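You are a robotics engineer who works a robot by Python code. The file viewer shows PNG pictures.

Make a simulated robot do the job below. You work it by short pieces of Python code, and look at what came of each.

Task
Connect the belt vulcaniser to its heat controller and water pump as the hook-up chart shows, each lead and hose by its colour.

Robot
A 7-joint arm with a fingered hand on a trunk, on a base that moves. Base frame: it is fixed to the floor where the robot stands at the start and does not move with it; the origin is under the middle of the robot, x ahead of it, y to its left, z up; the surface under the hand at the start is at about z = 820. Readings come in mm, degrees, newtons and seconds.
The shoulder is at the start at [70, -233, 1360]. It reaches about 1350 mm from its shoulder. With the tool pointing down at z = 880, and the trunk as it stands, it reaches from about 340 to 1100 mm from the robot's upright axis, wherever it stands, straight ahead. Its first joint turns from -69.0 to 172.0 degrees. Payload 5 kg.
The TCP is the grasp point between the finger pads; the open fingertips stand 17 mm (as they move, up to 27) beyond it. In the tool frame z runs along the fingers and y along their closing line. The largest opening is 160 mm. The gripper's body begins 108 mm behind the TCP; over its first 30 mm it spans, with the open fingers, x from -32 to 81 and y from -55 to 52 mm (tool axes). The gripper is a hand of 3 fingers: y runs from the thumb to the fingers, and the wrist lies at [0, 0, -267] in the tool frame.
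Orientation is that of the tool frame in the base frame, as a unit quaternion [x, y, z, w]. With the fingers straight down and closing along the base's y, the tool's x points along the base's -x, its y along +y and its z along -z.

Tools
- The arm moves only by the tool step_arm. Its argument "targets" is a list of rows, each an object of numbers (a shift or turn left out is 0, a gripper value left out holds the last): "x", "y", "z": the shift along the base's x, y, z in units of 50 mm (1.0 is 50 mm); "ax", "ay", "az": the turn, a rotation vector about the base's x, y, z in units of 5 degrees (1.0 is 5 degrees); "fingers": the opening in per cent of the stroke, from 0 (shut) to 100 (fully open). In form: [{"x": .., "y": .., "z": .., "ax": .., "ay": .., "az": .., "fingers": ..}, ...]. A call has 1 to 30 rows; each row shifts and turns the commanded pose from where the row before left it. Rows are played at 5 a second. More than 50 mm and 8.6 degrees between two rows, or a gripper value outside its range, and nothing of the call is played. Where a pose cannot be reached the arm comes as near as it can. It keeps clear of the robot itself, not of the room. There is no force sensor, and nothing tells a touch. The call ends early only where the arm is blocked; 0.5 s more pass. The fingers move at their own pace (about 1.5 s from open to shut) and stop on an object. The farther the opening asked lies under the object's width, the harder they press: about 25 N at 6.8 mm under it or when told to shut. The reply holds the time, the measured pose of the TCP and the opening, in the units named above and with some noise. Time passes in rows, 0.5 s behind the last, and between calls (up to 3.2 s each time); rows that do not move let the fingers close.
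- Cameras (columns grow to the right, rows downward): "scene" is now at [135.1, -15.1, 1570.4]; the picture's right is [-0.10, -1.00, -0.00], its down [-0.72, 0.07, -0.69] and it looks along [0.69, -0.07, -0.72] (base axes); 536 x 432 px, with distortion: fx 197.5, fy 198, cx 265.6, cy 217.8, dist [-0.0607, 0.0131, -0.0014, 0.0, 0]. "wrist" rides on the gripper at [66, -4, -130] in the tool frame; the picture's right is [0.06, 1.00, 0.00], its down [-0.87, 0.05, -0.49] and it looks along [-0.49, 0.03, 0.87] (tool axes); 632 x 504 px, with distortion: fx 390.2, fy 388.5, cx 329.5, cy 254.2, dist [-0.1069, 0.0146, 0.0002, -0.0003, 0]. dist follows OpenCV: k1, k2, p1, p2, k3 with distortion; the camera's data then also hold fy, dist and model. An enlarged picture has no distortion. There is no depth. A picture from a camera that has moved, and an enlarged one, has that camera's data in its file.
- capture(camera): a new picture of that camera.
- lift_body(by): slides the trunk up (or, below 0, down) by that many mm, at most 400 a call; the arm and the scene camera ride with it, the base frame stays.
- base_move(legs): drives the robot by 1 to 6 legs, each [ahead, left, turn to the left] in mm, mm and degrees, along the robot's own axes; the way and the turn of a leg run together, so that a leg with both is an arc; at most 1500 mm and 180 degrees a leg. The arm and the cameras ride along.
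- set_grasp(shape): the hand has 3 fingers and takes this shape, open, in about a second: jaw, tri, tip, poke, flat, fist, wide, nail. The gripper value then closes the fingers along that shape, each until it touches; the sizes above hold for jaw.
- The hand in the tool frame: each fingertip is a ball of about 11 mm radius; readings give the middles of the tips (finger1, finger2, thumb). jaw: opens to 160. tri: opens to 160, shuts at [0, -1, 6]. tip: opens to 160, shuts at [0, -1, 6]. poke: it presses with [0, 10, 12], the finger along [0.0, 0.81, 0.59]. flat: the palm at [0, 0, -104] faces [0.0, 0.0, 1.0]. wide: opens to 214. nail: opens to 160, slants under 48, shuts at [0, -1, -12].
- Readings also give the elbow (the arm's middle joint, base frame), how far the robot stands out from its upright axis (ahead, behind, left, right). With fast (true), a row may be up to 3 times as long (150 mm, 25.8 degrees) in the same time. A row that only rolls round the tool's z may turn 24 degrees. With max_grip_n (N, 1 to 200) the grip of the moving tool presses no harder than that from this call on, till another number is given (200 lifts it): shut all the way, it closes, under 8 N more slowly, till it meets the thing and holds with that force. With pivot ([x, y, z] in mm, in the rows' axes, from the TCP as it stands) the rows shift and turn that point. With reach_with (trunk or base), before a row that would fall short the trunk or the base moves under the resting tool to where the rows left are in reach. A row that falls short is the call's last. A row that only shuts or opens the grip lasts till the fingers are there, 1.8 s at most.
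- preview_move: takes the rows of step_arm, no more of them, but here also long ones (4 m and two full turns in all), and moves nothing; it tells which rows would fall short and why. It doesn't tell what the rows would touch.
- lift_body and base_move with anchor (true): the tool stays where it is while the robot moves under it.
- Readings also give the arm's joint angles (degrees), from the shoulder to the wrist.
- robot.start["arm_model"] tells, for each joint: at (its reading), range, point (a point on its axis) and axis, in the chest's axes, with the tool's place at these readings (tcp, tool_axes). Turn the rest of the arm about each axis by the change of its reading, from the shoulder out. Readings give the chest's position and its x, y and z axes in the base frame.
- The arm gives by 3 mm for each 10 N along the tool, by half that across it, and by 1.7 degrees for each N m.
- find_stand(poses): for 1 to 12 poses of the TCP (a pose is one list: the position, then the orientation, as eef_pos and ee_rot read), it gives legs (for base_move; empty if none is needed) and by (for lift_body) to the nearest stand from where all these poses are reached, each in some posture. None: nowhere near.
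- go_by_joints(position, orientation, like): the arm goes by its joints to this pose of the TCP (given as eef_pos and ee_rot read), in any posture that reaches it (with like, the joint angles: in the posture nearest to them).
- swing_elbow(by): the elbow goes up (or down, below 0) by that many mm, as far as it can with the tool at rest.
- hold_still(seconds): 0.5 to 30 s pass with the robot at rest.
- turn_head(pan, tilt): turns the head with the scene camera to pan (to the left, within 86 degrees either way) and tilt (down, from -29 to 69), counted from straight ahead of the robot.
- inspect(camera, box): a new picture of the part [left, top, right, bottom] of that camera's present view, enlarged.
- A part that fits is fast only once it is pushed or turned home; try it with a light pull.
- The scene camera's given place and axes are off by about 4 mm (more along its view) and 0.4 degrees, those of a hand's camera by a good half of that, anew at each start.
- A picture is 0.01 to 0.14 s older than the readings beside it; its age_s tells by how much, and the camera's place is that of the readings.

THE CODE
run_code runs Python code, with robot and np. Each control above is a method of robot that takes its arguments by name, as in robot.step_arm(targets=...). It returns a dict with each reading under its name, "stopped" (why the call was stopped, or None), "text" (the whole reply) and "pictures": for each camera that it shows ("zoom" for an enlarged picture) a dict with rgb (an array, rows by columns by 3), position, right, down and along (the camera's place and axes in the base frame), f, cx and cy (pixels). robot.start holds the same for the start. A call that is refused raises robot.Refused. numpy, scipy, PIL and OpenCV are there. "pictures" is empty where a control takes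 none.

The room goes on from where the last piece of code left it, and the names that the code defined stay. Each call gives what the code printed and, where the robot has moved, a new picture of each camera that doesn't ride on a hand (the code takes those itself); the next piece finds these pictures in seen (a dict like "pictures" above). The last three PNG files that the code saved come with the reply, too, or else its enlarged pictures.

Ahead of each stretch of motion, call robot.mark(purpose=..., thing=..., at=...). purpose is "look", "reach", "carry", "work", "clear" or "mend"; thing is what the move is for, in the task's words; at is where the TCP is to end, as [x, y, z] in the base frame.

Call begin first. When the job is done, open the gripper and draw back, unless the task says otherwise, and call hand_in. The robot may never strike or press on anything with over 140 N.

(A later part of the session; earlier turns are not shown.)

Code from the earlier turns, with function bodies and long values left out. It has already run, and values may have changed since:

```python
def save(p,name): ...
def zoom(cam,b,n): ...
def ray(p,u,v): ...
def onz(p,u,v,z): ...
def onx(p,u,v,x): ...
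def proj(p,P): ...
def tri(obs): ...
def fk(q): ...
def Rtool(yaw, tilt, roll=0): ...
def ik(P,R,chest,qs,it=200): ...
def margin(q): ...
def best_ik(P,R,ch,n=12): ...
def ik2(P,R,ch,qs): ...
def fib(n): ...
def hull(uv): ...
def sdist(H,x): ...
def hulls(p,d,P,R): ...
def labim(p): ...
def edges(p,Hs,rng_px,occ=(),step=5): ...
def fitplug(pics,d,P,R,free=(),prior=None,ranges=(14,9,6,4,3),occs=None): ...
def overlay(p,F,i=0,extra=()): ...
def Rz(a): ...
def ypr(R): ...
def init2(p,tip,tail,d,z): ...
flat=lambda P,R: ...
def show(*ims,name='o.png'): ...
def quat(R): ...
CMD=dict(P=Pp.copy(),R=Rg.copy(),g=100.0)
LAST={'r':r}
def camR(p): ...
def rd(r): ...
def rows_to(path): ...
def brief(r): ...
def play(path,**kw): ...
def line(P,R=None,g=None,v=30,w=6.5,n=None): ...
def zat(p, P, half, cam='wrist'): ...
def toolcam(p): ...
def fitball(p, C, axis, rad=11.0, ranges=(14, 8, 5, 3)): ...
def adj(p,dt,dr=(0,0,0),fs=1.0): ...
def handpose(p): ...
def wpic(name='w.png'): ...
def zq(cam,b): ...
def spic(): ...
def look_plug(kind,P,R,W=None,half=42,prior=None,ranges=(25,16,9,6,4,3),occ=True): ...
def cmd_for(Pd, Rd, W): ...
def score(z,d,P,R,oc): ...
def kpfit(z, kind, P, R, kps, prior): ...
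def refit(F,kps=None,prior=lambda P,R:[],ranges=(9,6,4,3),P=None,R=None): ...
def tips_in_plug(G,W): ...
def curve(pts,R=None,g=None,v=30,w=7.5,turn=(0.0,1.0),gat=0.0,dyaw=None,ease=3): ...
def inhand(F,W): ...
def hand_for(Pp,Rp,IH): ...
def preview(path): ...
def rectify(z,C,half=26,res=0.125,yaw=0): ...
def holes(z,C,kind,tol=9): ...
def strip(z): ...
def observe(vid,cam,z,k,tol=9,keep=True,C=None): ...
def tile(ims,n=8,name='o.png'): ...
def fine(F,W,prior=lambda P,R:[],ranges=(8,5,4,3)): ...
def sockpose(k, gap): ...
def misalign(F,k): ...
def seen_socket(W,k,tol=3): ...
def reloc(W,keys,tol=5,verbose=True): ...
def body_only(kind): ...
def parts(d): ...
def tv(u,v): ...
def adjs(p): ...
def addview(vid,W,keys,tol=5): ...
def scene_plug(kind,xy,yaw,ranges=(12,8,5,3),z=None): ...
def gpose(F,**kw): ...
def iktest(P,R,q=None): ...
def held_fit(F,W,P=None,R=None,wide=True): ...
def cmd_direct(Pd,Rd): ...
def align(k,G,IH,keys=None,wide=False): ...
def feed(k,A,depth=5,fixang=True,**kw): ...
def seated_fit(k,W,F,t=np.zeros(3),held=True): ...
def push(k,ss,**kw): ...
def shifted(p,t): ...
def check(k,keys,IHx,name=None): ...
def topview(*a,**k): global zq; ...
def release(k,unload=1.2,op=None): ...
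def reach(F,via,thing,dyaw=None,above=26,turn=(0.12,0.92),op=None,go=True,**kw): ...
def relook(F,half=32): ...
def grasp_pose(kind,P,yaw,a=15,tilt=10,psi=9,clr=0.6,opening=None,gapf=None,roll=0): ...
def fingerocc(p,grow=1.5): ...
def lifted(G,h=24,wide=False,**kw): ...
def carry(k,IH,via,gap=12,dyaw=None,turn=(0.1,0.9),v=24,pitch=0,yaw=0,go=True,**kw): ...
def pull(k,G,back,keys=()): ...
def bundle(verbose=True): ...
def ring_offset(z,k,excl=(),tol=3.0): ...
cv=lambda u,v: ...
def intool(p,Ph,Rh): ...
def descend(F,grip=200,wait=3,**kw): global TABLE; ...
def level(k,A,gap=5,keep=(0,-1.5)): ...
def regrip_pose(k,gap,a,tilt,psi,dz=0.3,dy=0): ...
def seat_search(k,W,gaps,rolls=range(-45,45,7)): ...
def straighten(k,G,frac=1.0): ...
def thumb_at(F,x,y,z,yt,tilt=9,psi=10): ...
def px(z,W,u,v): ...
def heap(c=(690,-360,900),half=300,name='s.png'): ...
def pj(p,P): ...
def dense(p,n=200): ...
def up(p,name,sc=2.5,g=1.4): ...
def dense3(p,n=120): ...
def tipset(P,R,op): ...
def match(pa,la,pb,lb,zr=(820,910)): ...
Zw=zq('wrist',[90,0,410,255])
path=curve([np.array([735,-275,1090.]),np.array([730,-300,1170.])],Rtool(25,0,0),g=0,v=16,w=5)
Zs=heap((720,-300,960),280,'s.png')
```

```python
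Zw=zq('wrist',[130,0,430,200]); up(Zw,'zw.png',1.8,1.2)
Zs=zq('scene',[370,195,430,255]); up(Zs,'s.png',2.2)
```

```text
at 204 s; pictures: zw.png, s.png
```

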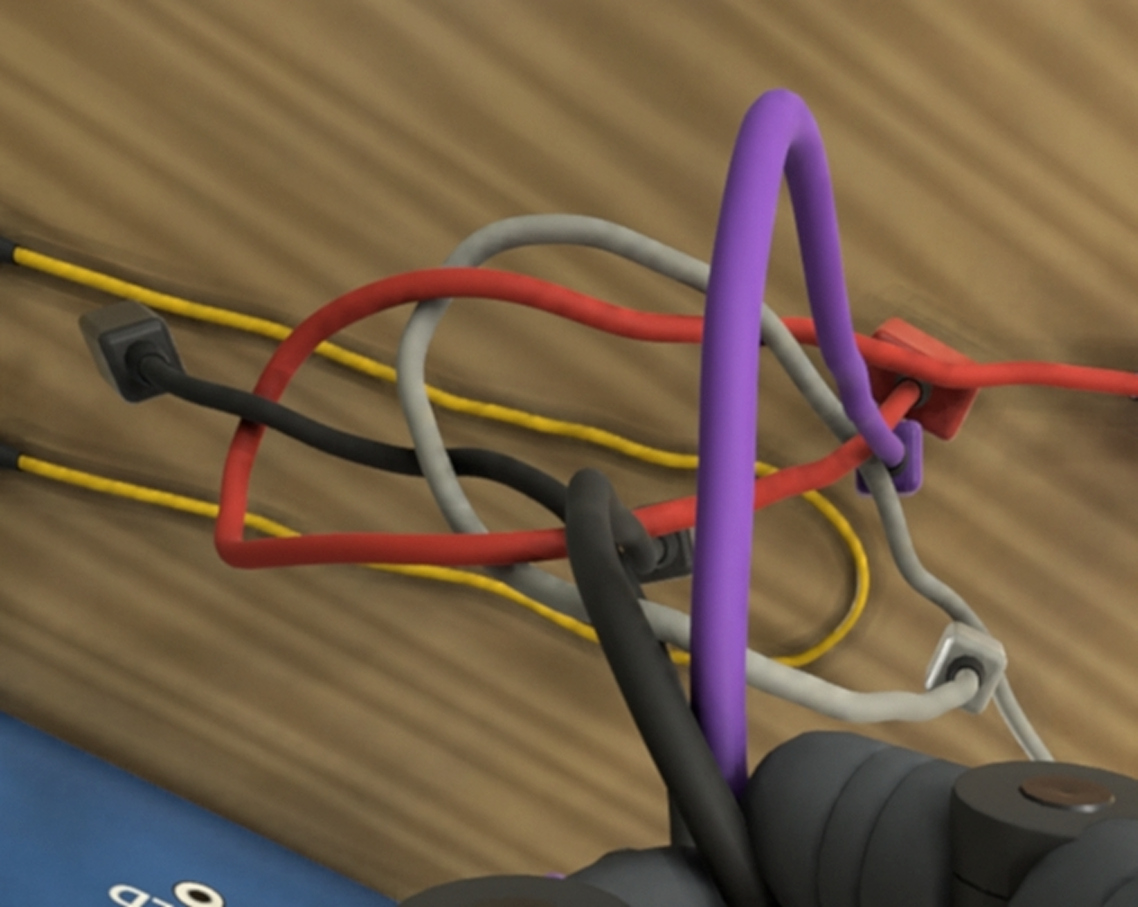

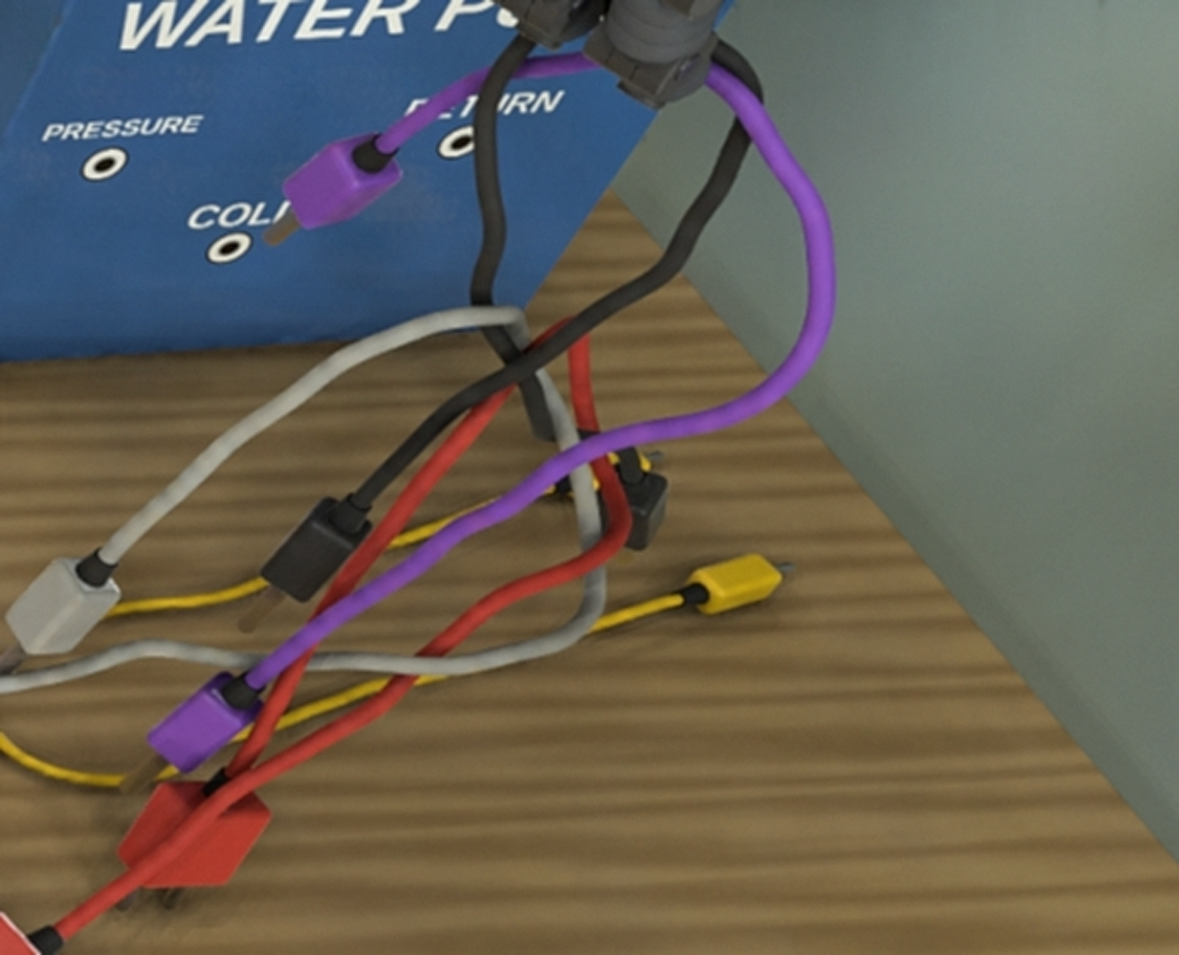

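```python
path=curve([np.array([705,-240,1230.]),np.array([680,-170,1290.])],Rtool(25,0,0),g=0,v=22,w=5)
preview(path)
robot.mark(purpose='mend',thing='black hose: draw it out of the red lead',at=[680,-170,1290])
r=play(path)
W=wpic()
Zs=heap((690,-200,1000),300,'s.png'); up(Zs,'s.png',2.2)
```

```text
every row is in reach
fingertips at the last pose, as now bent (base frame): [[663.0, -170.0, 1284.0], [690.0, -157.0, 1284.0], [684.0, -181.0, 1285.0]]
t 207.0 stopped None pos [ 679.8 -171.2 1289.3] err [-0.2 -1.2 -0.7] [ 0.05 -0.22 -0.18] w 0.1 q [135.7, 63.0, -133.3, 105.0, -83.8, 17.6, 10.6] tips [[14.6, 8.3, 6.3], [-15.2, 7.9, 6.3], [0.0, -11.3, 5.4]]
at 208 s; pictures: scene, w.png, s.png
```

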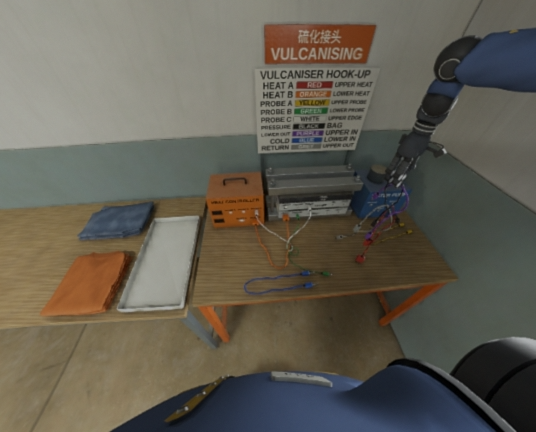

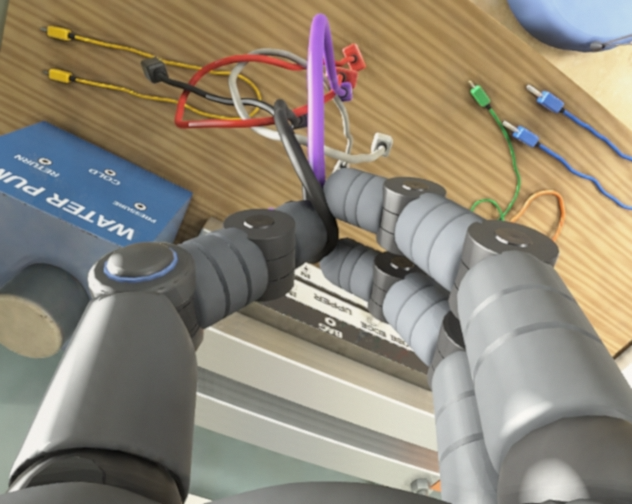

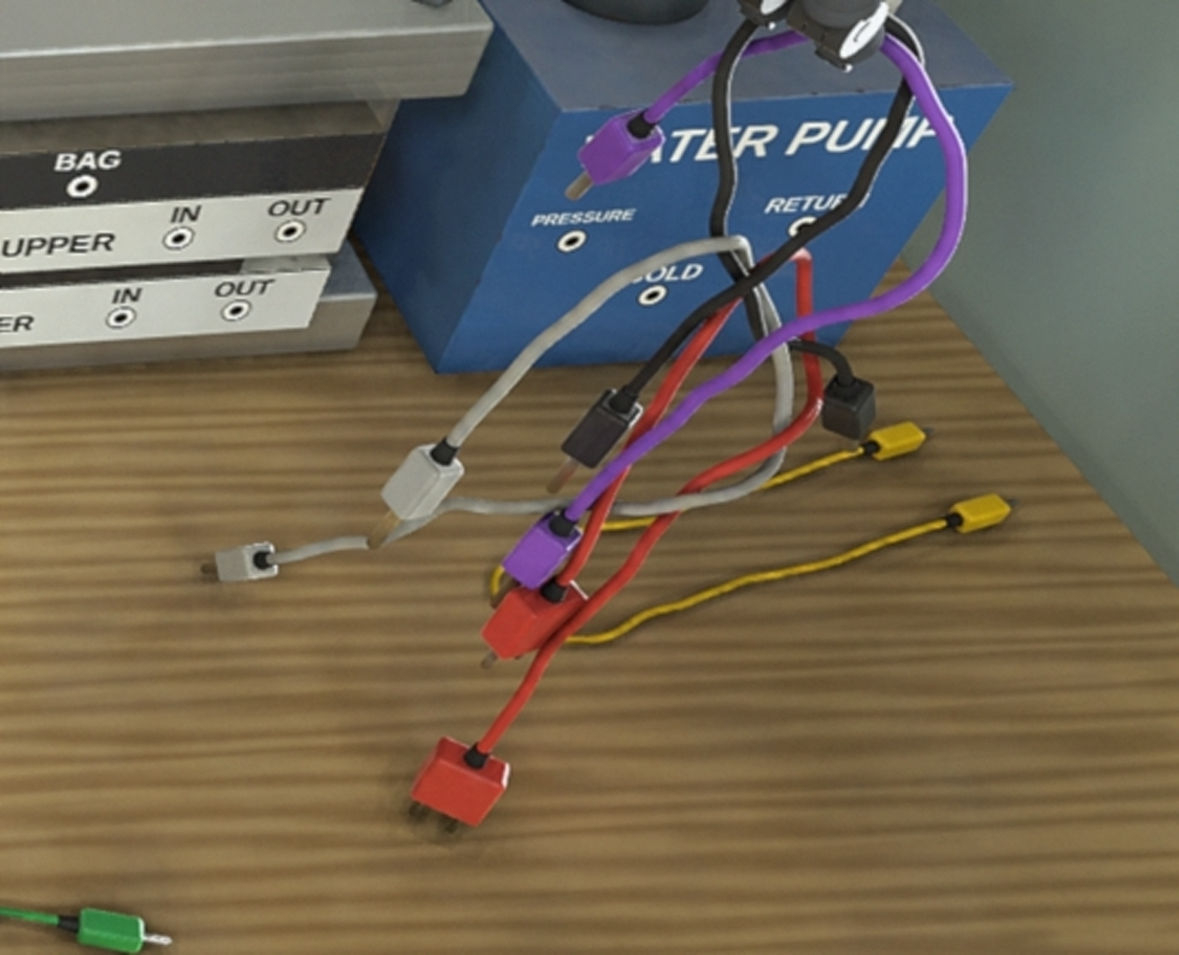

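```python
P0=CMD['P'].copy(); R0=CMD['R'].copy()
rows=[{'z':-0.8}]
for i in range(3):
    rows+=[{'z':2.0},{'z':-2.0}]
rows+=[{'z':0.8}]
for r_ in rows: r_['fingers']=0
print(robot.preview_move(targets=rows)['text'][:300])
robot.mark(purpose='mend',thing='black hose: shake the red lead and grey hose off its end',at=[float(x) for x in P0])
r=robot.step_arm(targets=rows,fast=True); LAST['r']=r; brief(r)
W=wpic()
Zs=heap((690,-200,1000),300,'s.png'); up(Zs,'s.png',2.2)
```

```text
every row is in reach
fingertips at the last pose, as now bent (base frame): [[663.0, -170.0, 1284.0], [690.0, -157.0, 1284.0], [684.0, -181.0, 1285.0]]
t 212.5 stopped None pos [ 678.8 -170.6 1290.3] err [-1.2 -0.6  0.3] [ 0.02 -0.11 -0.18] w 0.1 q [140.6, 60.8, -140.7, 105.6, -79.7, 19.9, 11.4] tips [[14.8, 7.4, 6.1], [-15.2, 7.9, 6.3], [-0.6, -9.6, 5.1]]
at 213 s; pictures: scene, w.png, s.png
```

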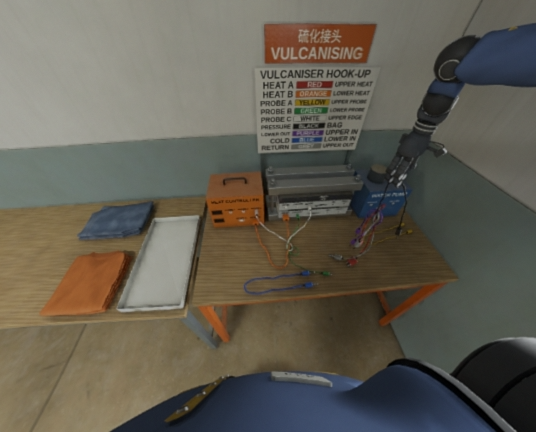

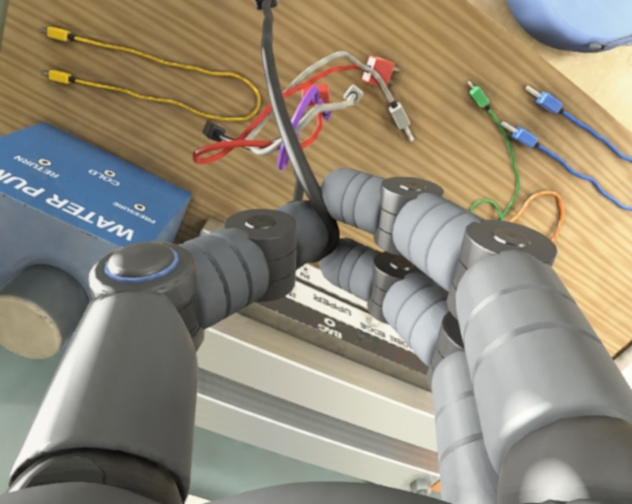

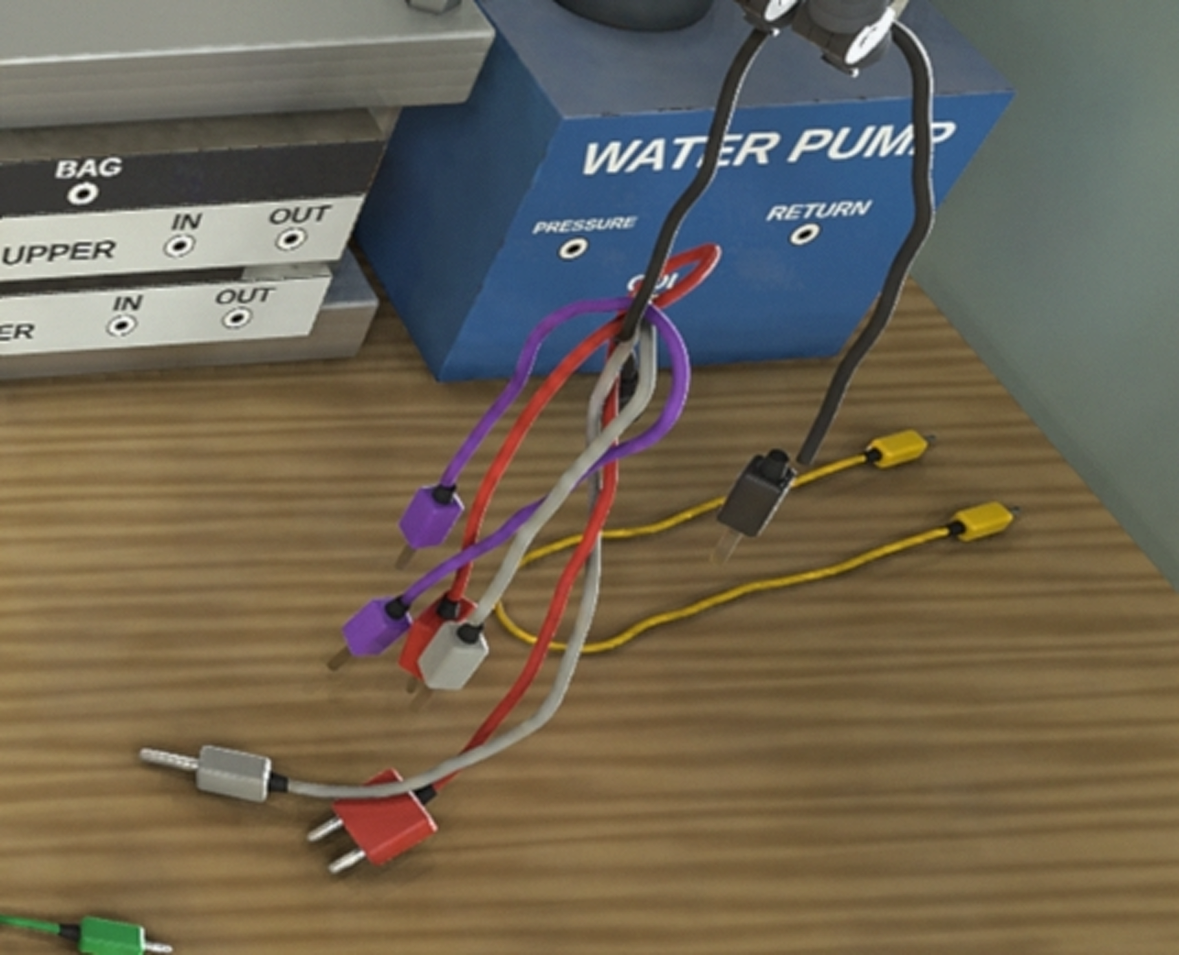

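```python
Zw=zq('wrist',[170,40,430,200]); up(Zw,'zw.png',1.8,1.2)
Zs=zq('scene',[355,195,415,255]); up(Zs,'s.png',2.2)
```

```text
at 218 s; pictures: zw.png, s.png
```

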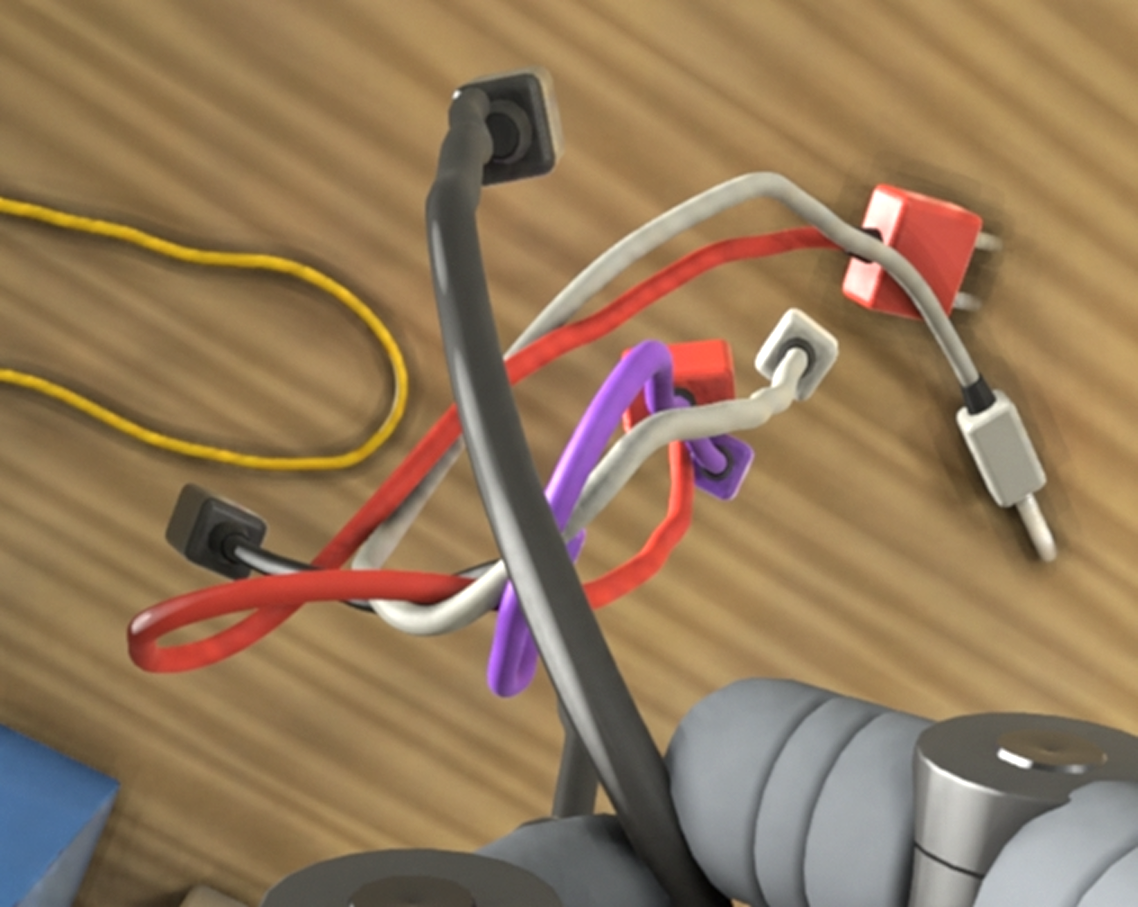

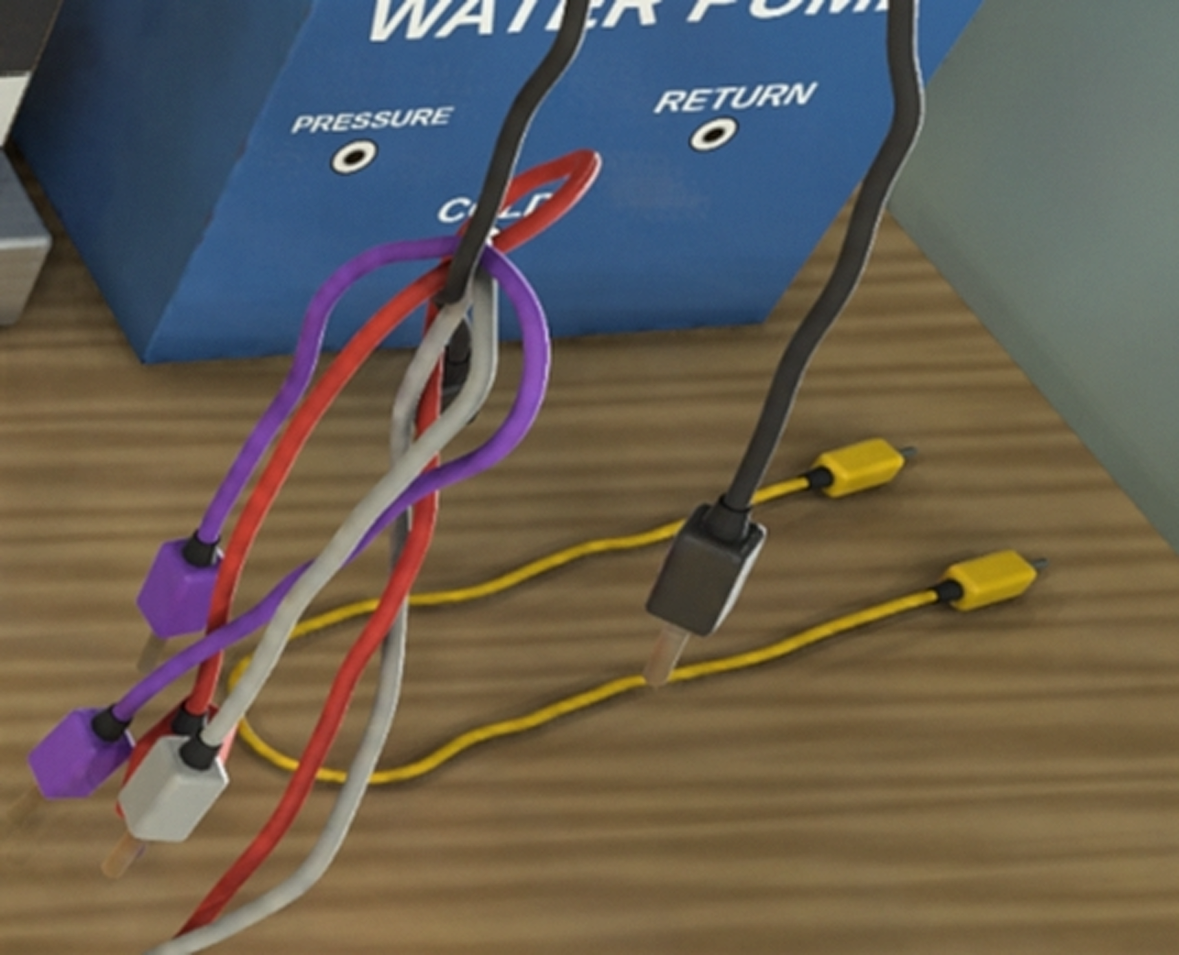

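```python
rows=[{'z':-0.4}]
for i in range(3):
    rows+=[{'z':2.0},{'z':-2.0}]
rows+=[{'z':0.4}]
for r_ in rows: r_['fingers']=0
robot.mark(purpose='mend',thing='black hose: shake the red lead and grey hose off its end',at=[float(x) for x in P0])
r=robot.step_arm(targets=rows,fast=True); LAST['r']=r; brief(r)
W=wpic()
Zs=heap((690,-200,1000),300,'s.png'); up(Zs,'s.png',2.2)
Zw=zq('wrist',[170,20,450,200]); up(Zw,'zw.png',1.8,1.2)
```

```text
t 220.0 stopped None pos [ 678.2 -170.1 1289.4] err [-1.8 -0.1 -0.6] [ 0.05 -0.22 -0.18] w 0.1 q [141.3, 60.2, -142.4, 105.9, -78.4, 20.1, 11.8] tips [[14.8, 6.1, 5.2], [-15.2, 7.9, 6.3], [-0.6, -9.6, 5.1]]
at 222 s; pictures: scene, w.png, s.png, zw.png
```

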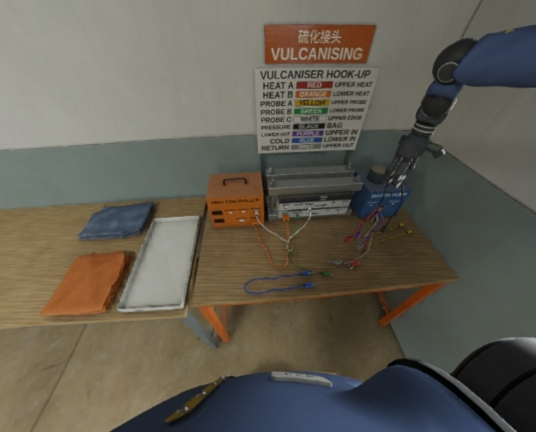

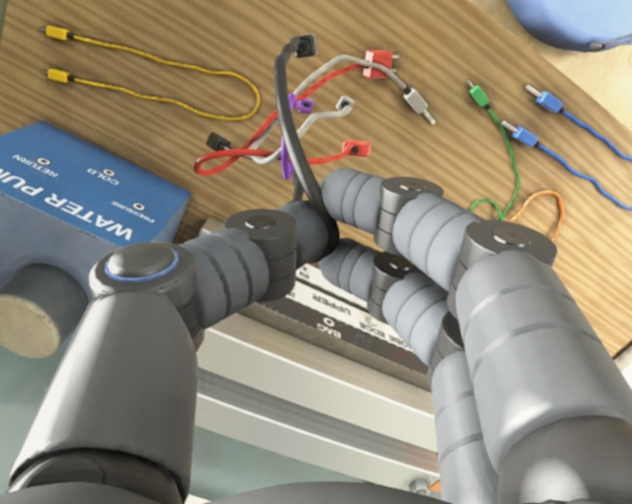

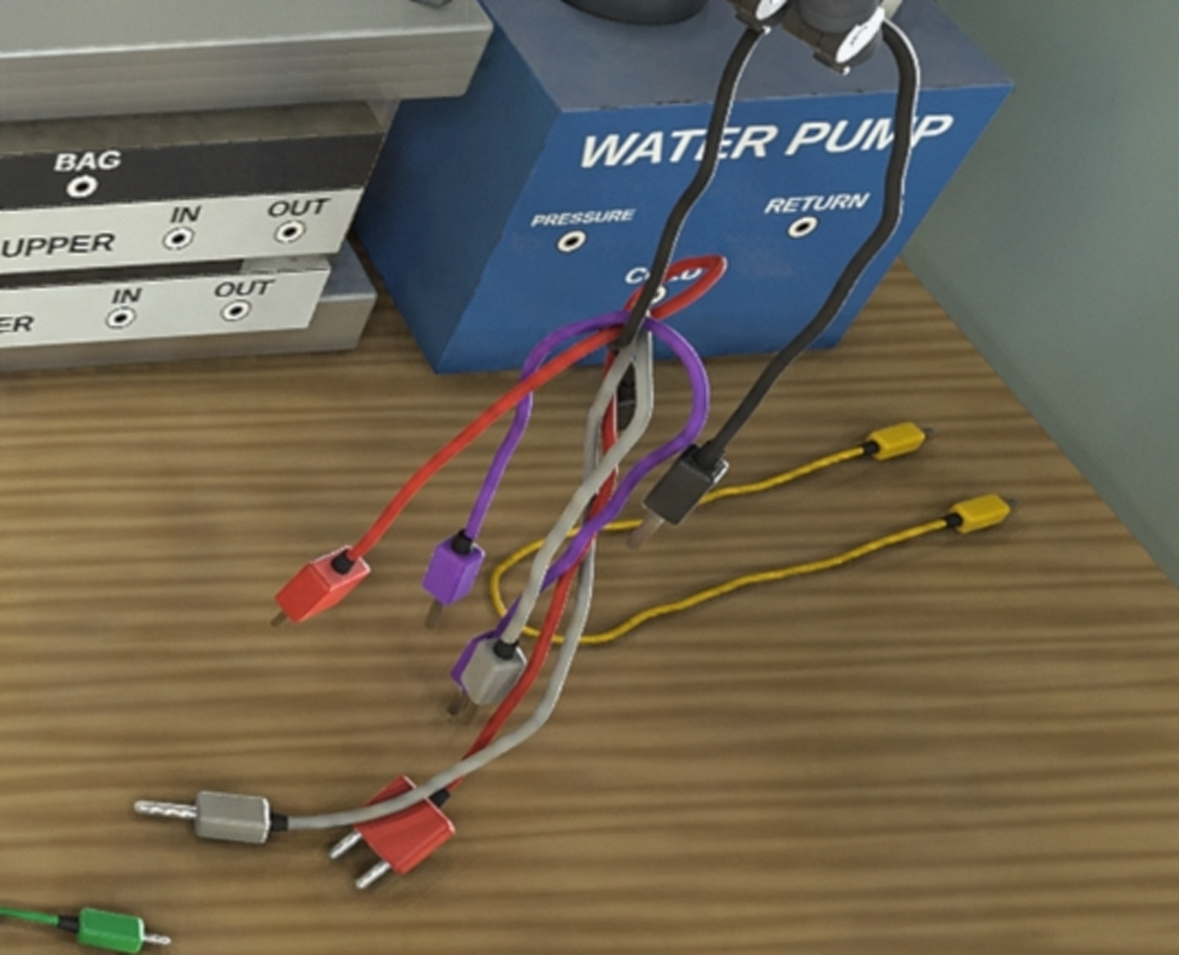

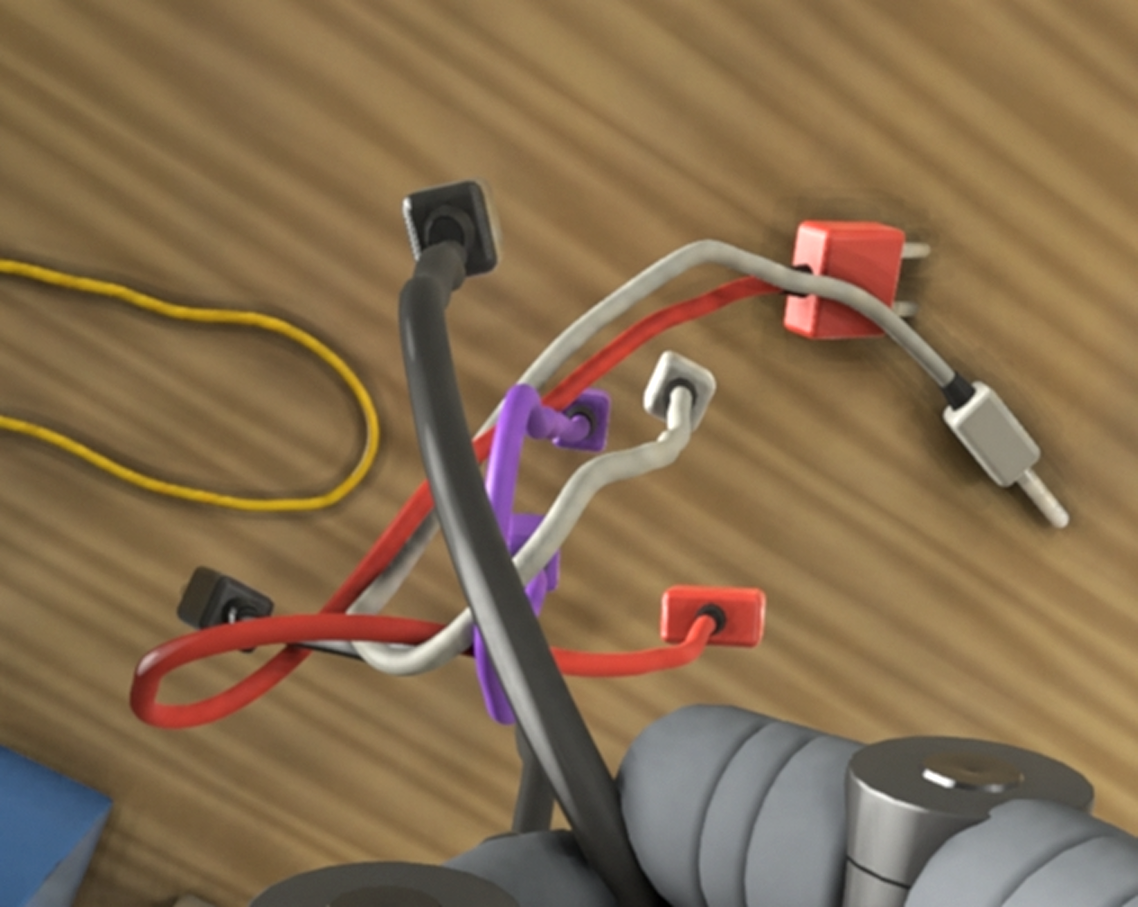

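```python
rows=[]
for i in range(3):
    rows+=[{'z':2.9},{},{'z':-2.9}]
for r_ in rows: r_['fingers']=0
print(robot.preview_move(targets=rows)['text'][:200])
robot.mark(purpose='mend',thing='black hose: shake the red lead and grey hose off its end',at=[float(x) for x in P0])
r=robot.step_arm(targets=rows,fast=True); LAST['r']=r; brief(r)
W=wpic()
Zs=heap((690,-200,1000),300,'s.png'); up(Zs,'s.png',2.2)
Zw=zq('wrist',[170,20,450,200]); up(Zw,'zw.png',1.8,1.2)
```

```text
would fall short: row 4, 5 (row 4: joint 3, 5 at its end (1 is at the shoulder); short by 5.0 mm and 0.0 degrees; another posture of the arm reaches the last pose; with reach_with the robot looks for 
t 227.7 stopped None pos [ 680.1 -170.1 1428.5] err [  0.1  -0.1 138.5] [ 0.02 -0.11 -0.18] w 0.1 q [152.6, 53.6, -145.9, 100.9, -84.3, 31.0, 6.8] tips [[14.8, 6.1, 5.2], [-15.2, 7.9, 6.3], [-0.6, -9.6, 5.1]]
at 230 s; pictures: scene, w.png, s.png, zw.png
```

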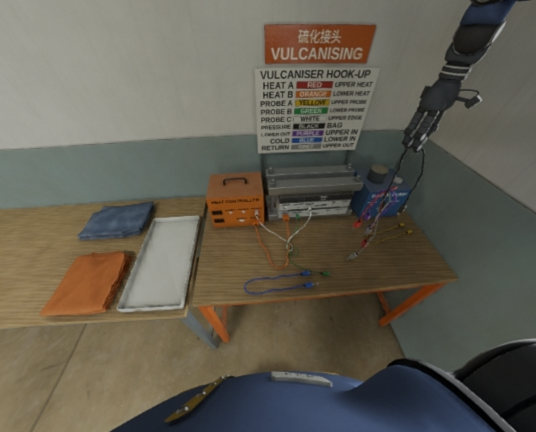

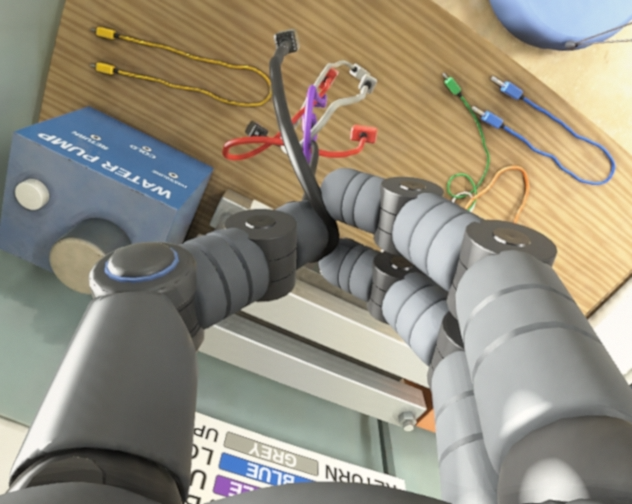

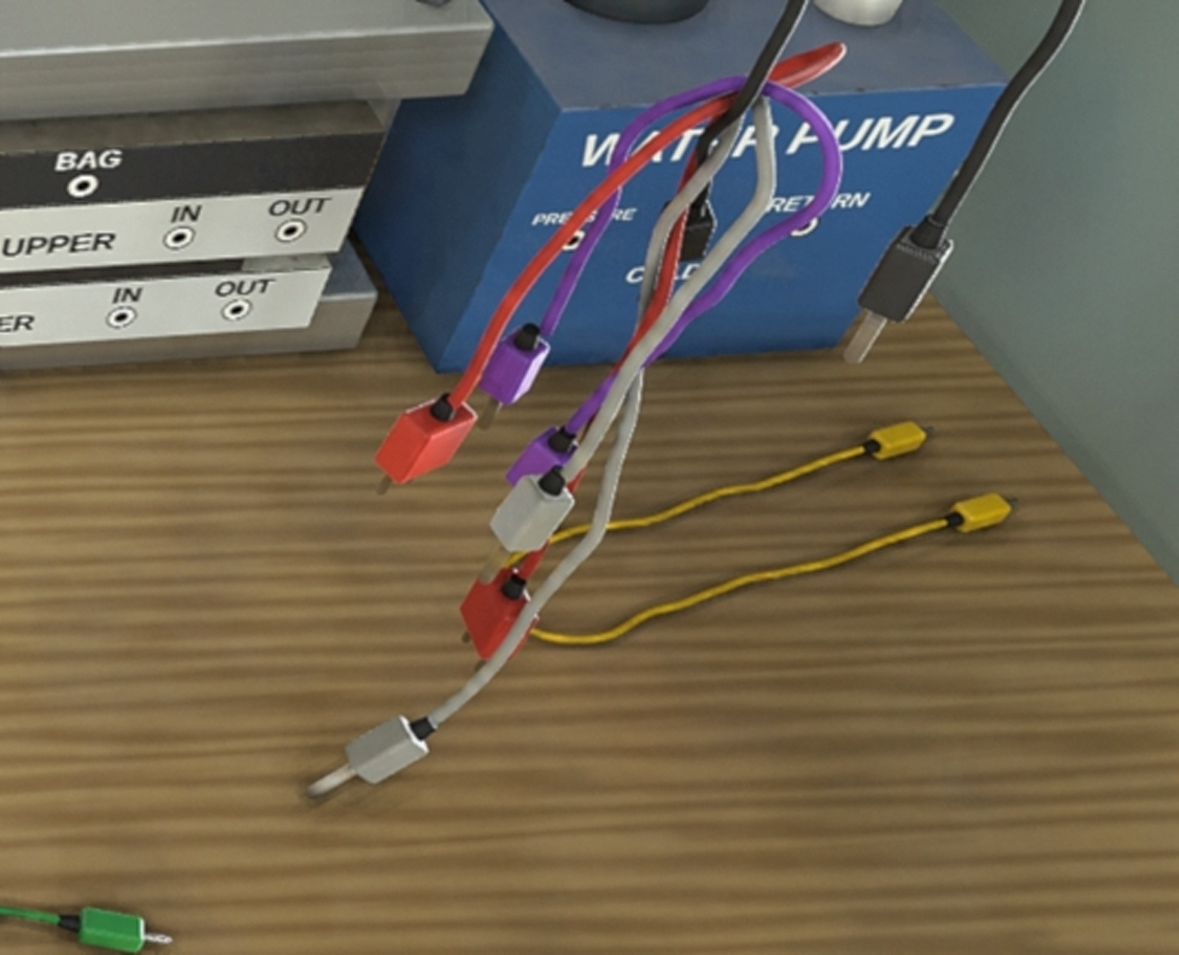

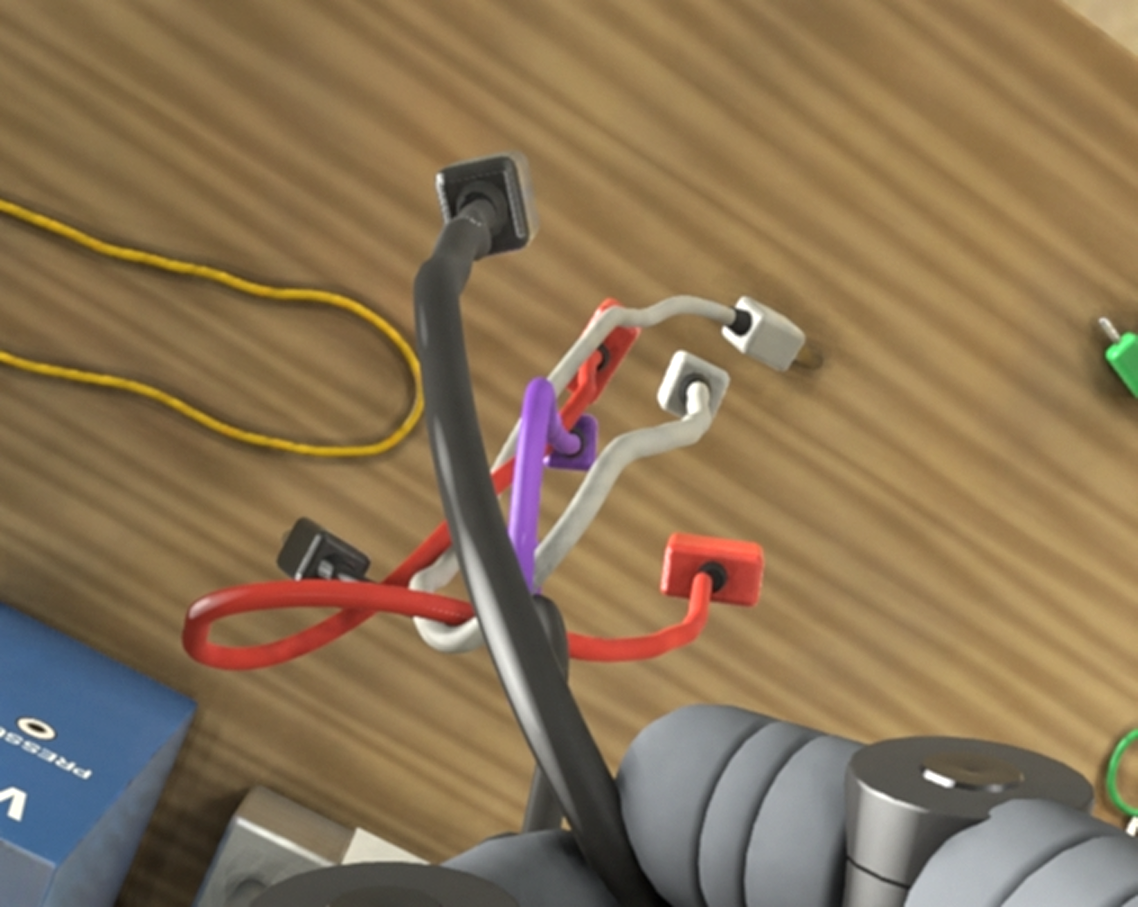

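```python
print(LAST['r']['text'][:400])
rows=[{'z':-2.9},{'z':-0.5}]
for i in range(2):
    rows+=[{'z':2.4},{},{'z':-2.4}]
for r_ in rows: r_['fingers']=0
t=robot.preview_move(targets=rows)['text']; print(t[:200])
if t.startswith('every'):
    robot.mark(purpose='mend',thing='black hose: shake the red lead and grey hose off its end',at=[680,-170,1260])
    r=robot.step_arm(targets=rows,fast=True); LAST['r']=r; brief(r)
    W=wpic()
    Zs=heap((690,-200,1000),300,'s.png'); up(Zs,'s.png',2.2)
    Zw=zq('wrist',[170,20,450,200]); up(Zw,'zw.png',1.8,1.2)
```

```text
time_s: 227.7
eef_pos: [680.1, -170.1, 1428.5]
ee_rot: [-0.215, 0.977, 0.0, 0.001]
grip_width: 0.1
shape: tip
fingertips: [[14.8, 6.1, 5.2], [-15.2, 7.9, 6.3], [-0.6, -9.6, 5.1]]
joint angles: [152.6, 53.6, -145.9, 100.9, -84.3, 31.0, 6.8]
elbow: [259.0, -294.4, 1794.3]
out of reach, approached as far as the arm can: row 1 (row 1: joint 3, 5 at its end (1 is at the shoulder); short by 8.0 mm and 0
every row is in reach
fingertips at the last pose, as now bent (base frame): [[664.0, -171.0, 1252.0], [691.0, -156.0, 1251.0], [685.0, -179.0, 1252.0]]
t 236.5 stopped None pos [ 682.  -171.2 1256.5] err [  2.   -1.2 -33.5] [ 0.05 -0.22 -0.18] w 0.1 q [139.4, 60.0, -144.0, 105.9, -75.2, 18.7, 12.4] tips [[14.8, 6.1, 5.2], [-15.2, 7.9, 6.3], [-0.6, -9.6, 5.1]]
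at 239 s; pictures: scene, w.png, s.png, zw.png
```

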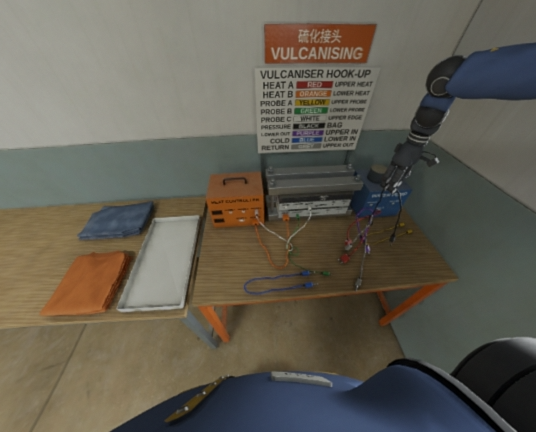

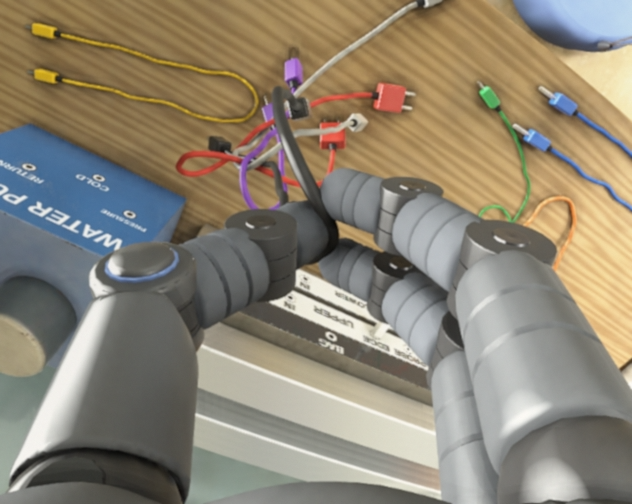

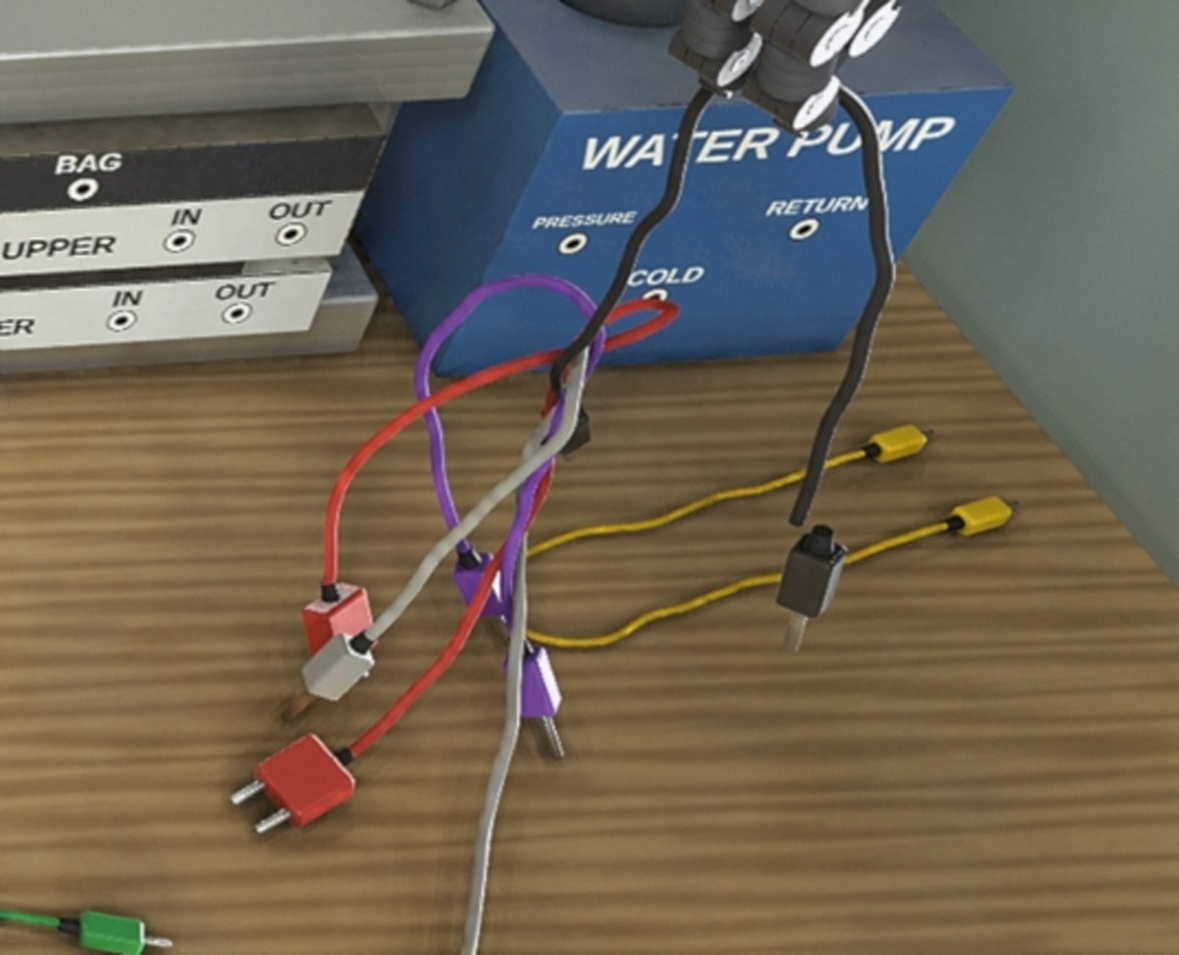

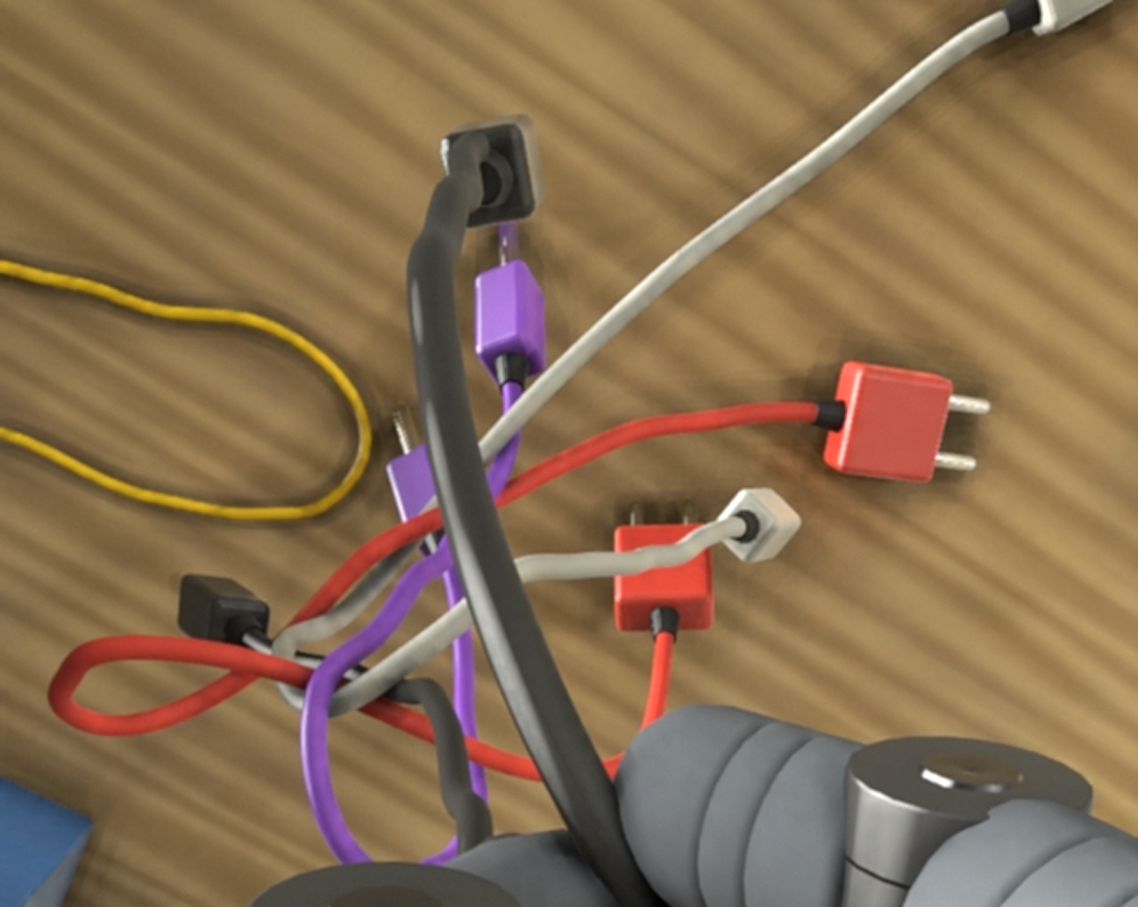

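```python
CMD['P']=np.array([681,-170.5,1257.])
path=curve([np.array([672,-178,1335.]),np.array([650,-215,1345.]),np.array([632,-285,1275.]),np.array([625,-330,1200.])],Rtool(25,0,0),g=0,v=20,w=5)
preview(path)
robot.mark(purpose='mend',thing='tangled leads: lay them down spread out',at=[625,-330,1200])
r=play(path)
W=wpic()
Zs=heap((650,-250,930),280,'s.png'); up(Zs,'s.png',2.2)
Zw=zq('wrist',[170,0,500,220]); up(Zw,'zw.png',1.8,1.2)
```

```text
would fall short: row 8, 9, 11 (row 8: joint 3, 5 at its end (1 is at the shoulder); short by 4.0 mm and 0.0 degrees; another posture of the arm reaches the last pose; with reach_with the robot looks for a place from which the rows are in reach)
fingertips at the last pose, as now bent (base frame): [[608.0, -330.0, 1195.0], [635.0, -316.0, 1194.0], [629.0, -338.0, 1195.0]]
t 244.5 stopped None pos [ 652.1 -216.  1341.4] err [ 27.1 114.  141.4] [ 0.14 -0.09 -0.18] w 0.1 q [149.7, 62.5, -146.0, 104.3, -84.3, 22.5, 5.5] tips [[14.8, 6.1, 5.2], [-15.2, 7.9, 6.3], [-0.6, -9.6, 5.1]]
at 247 s; pictures: scene, w.png, s.png, zw.png
```

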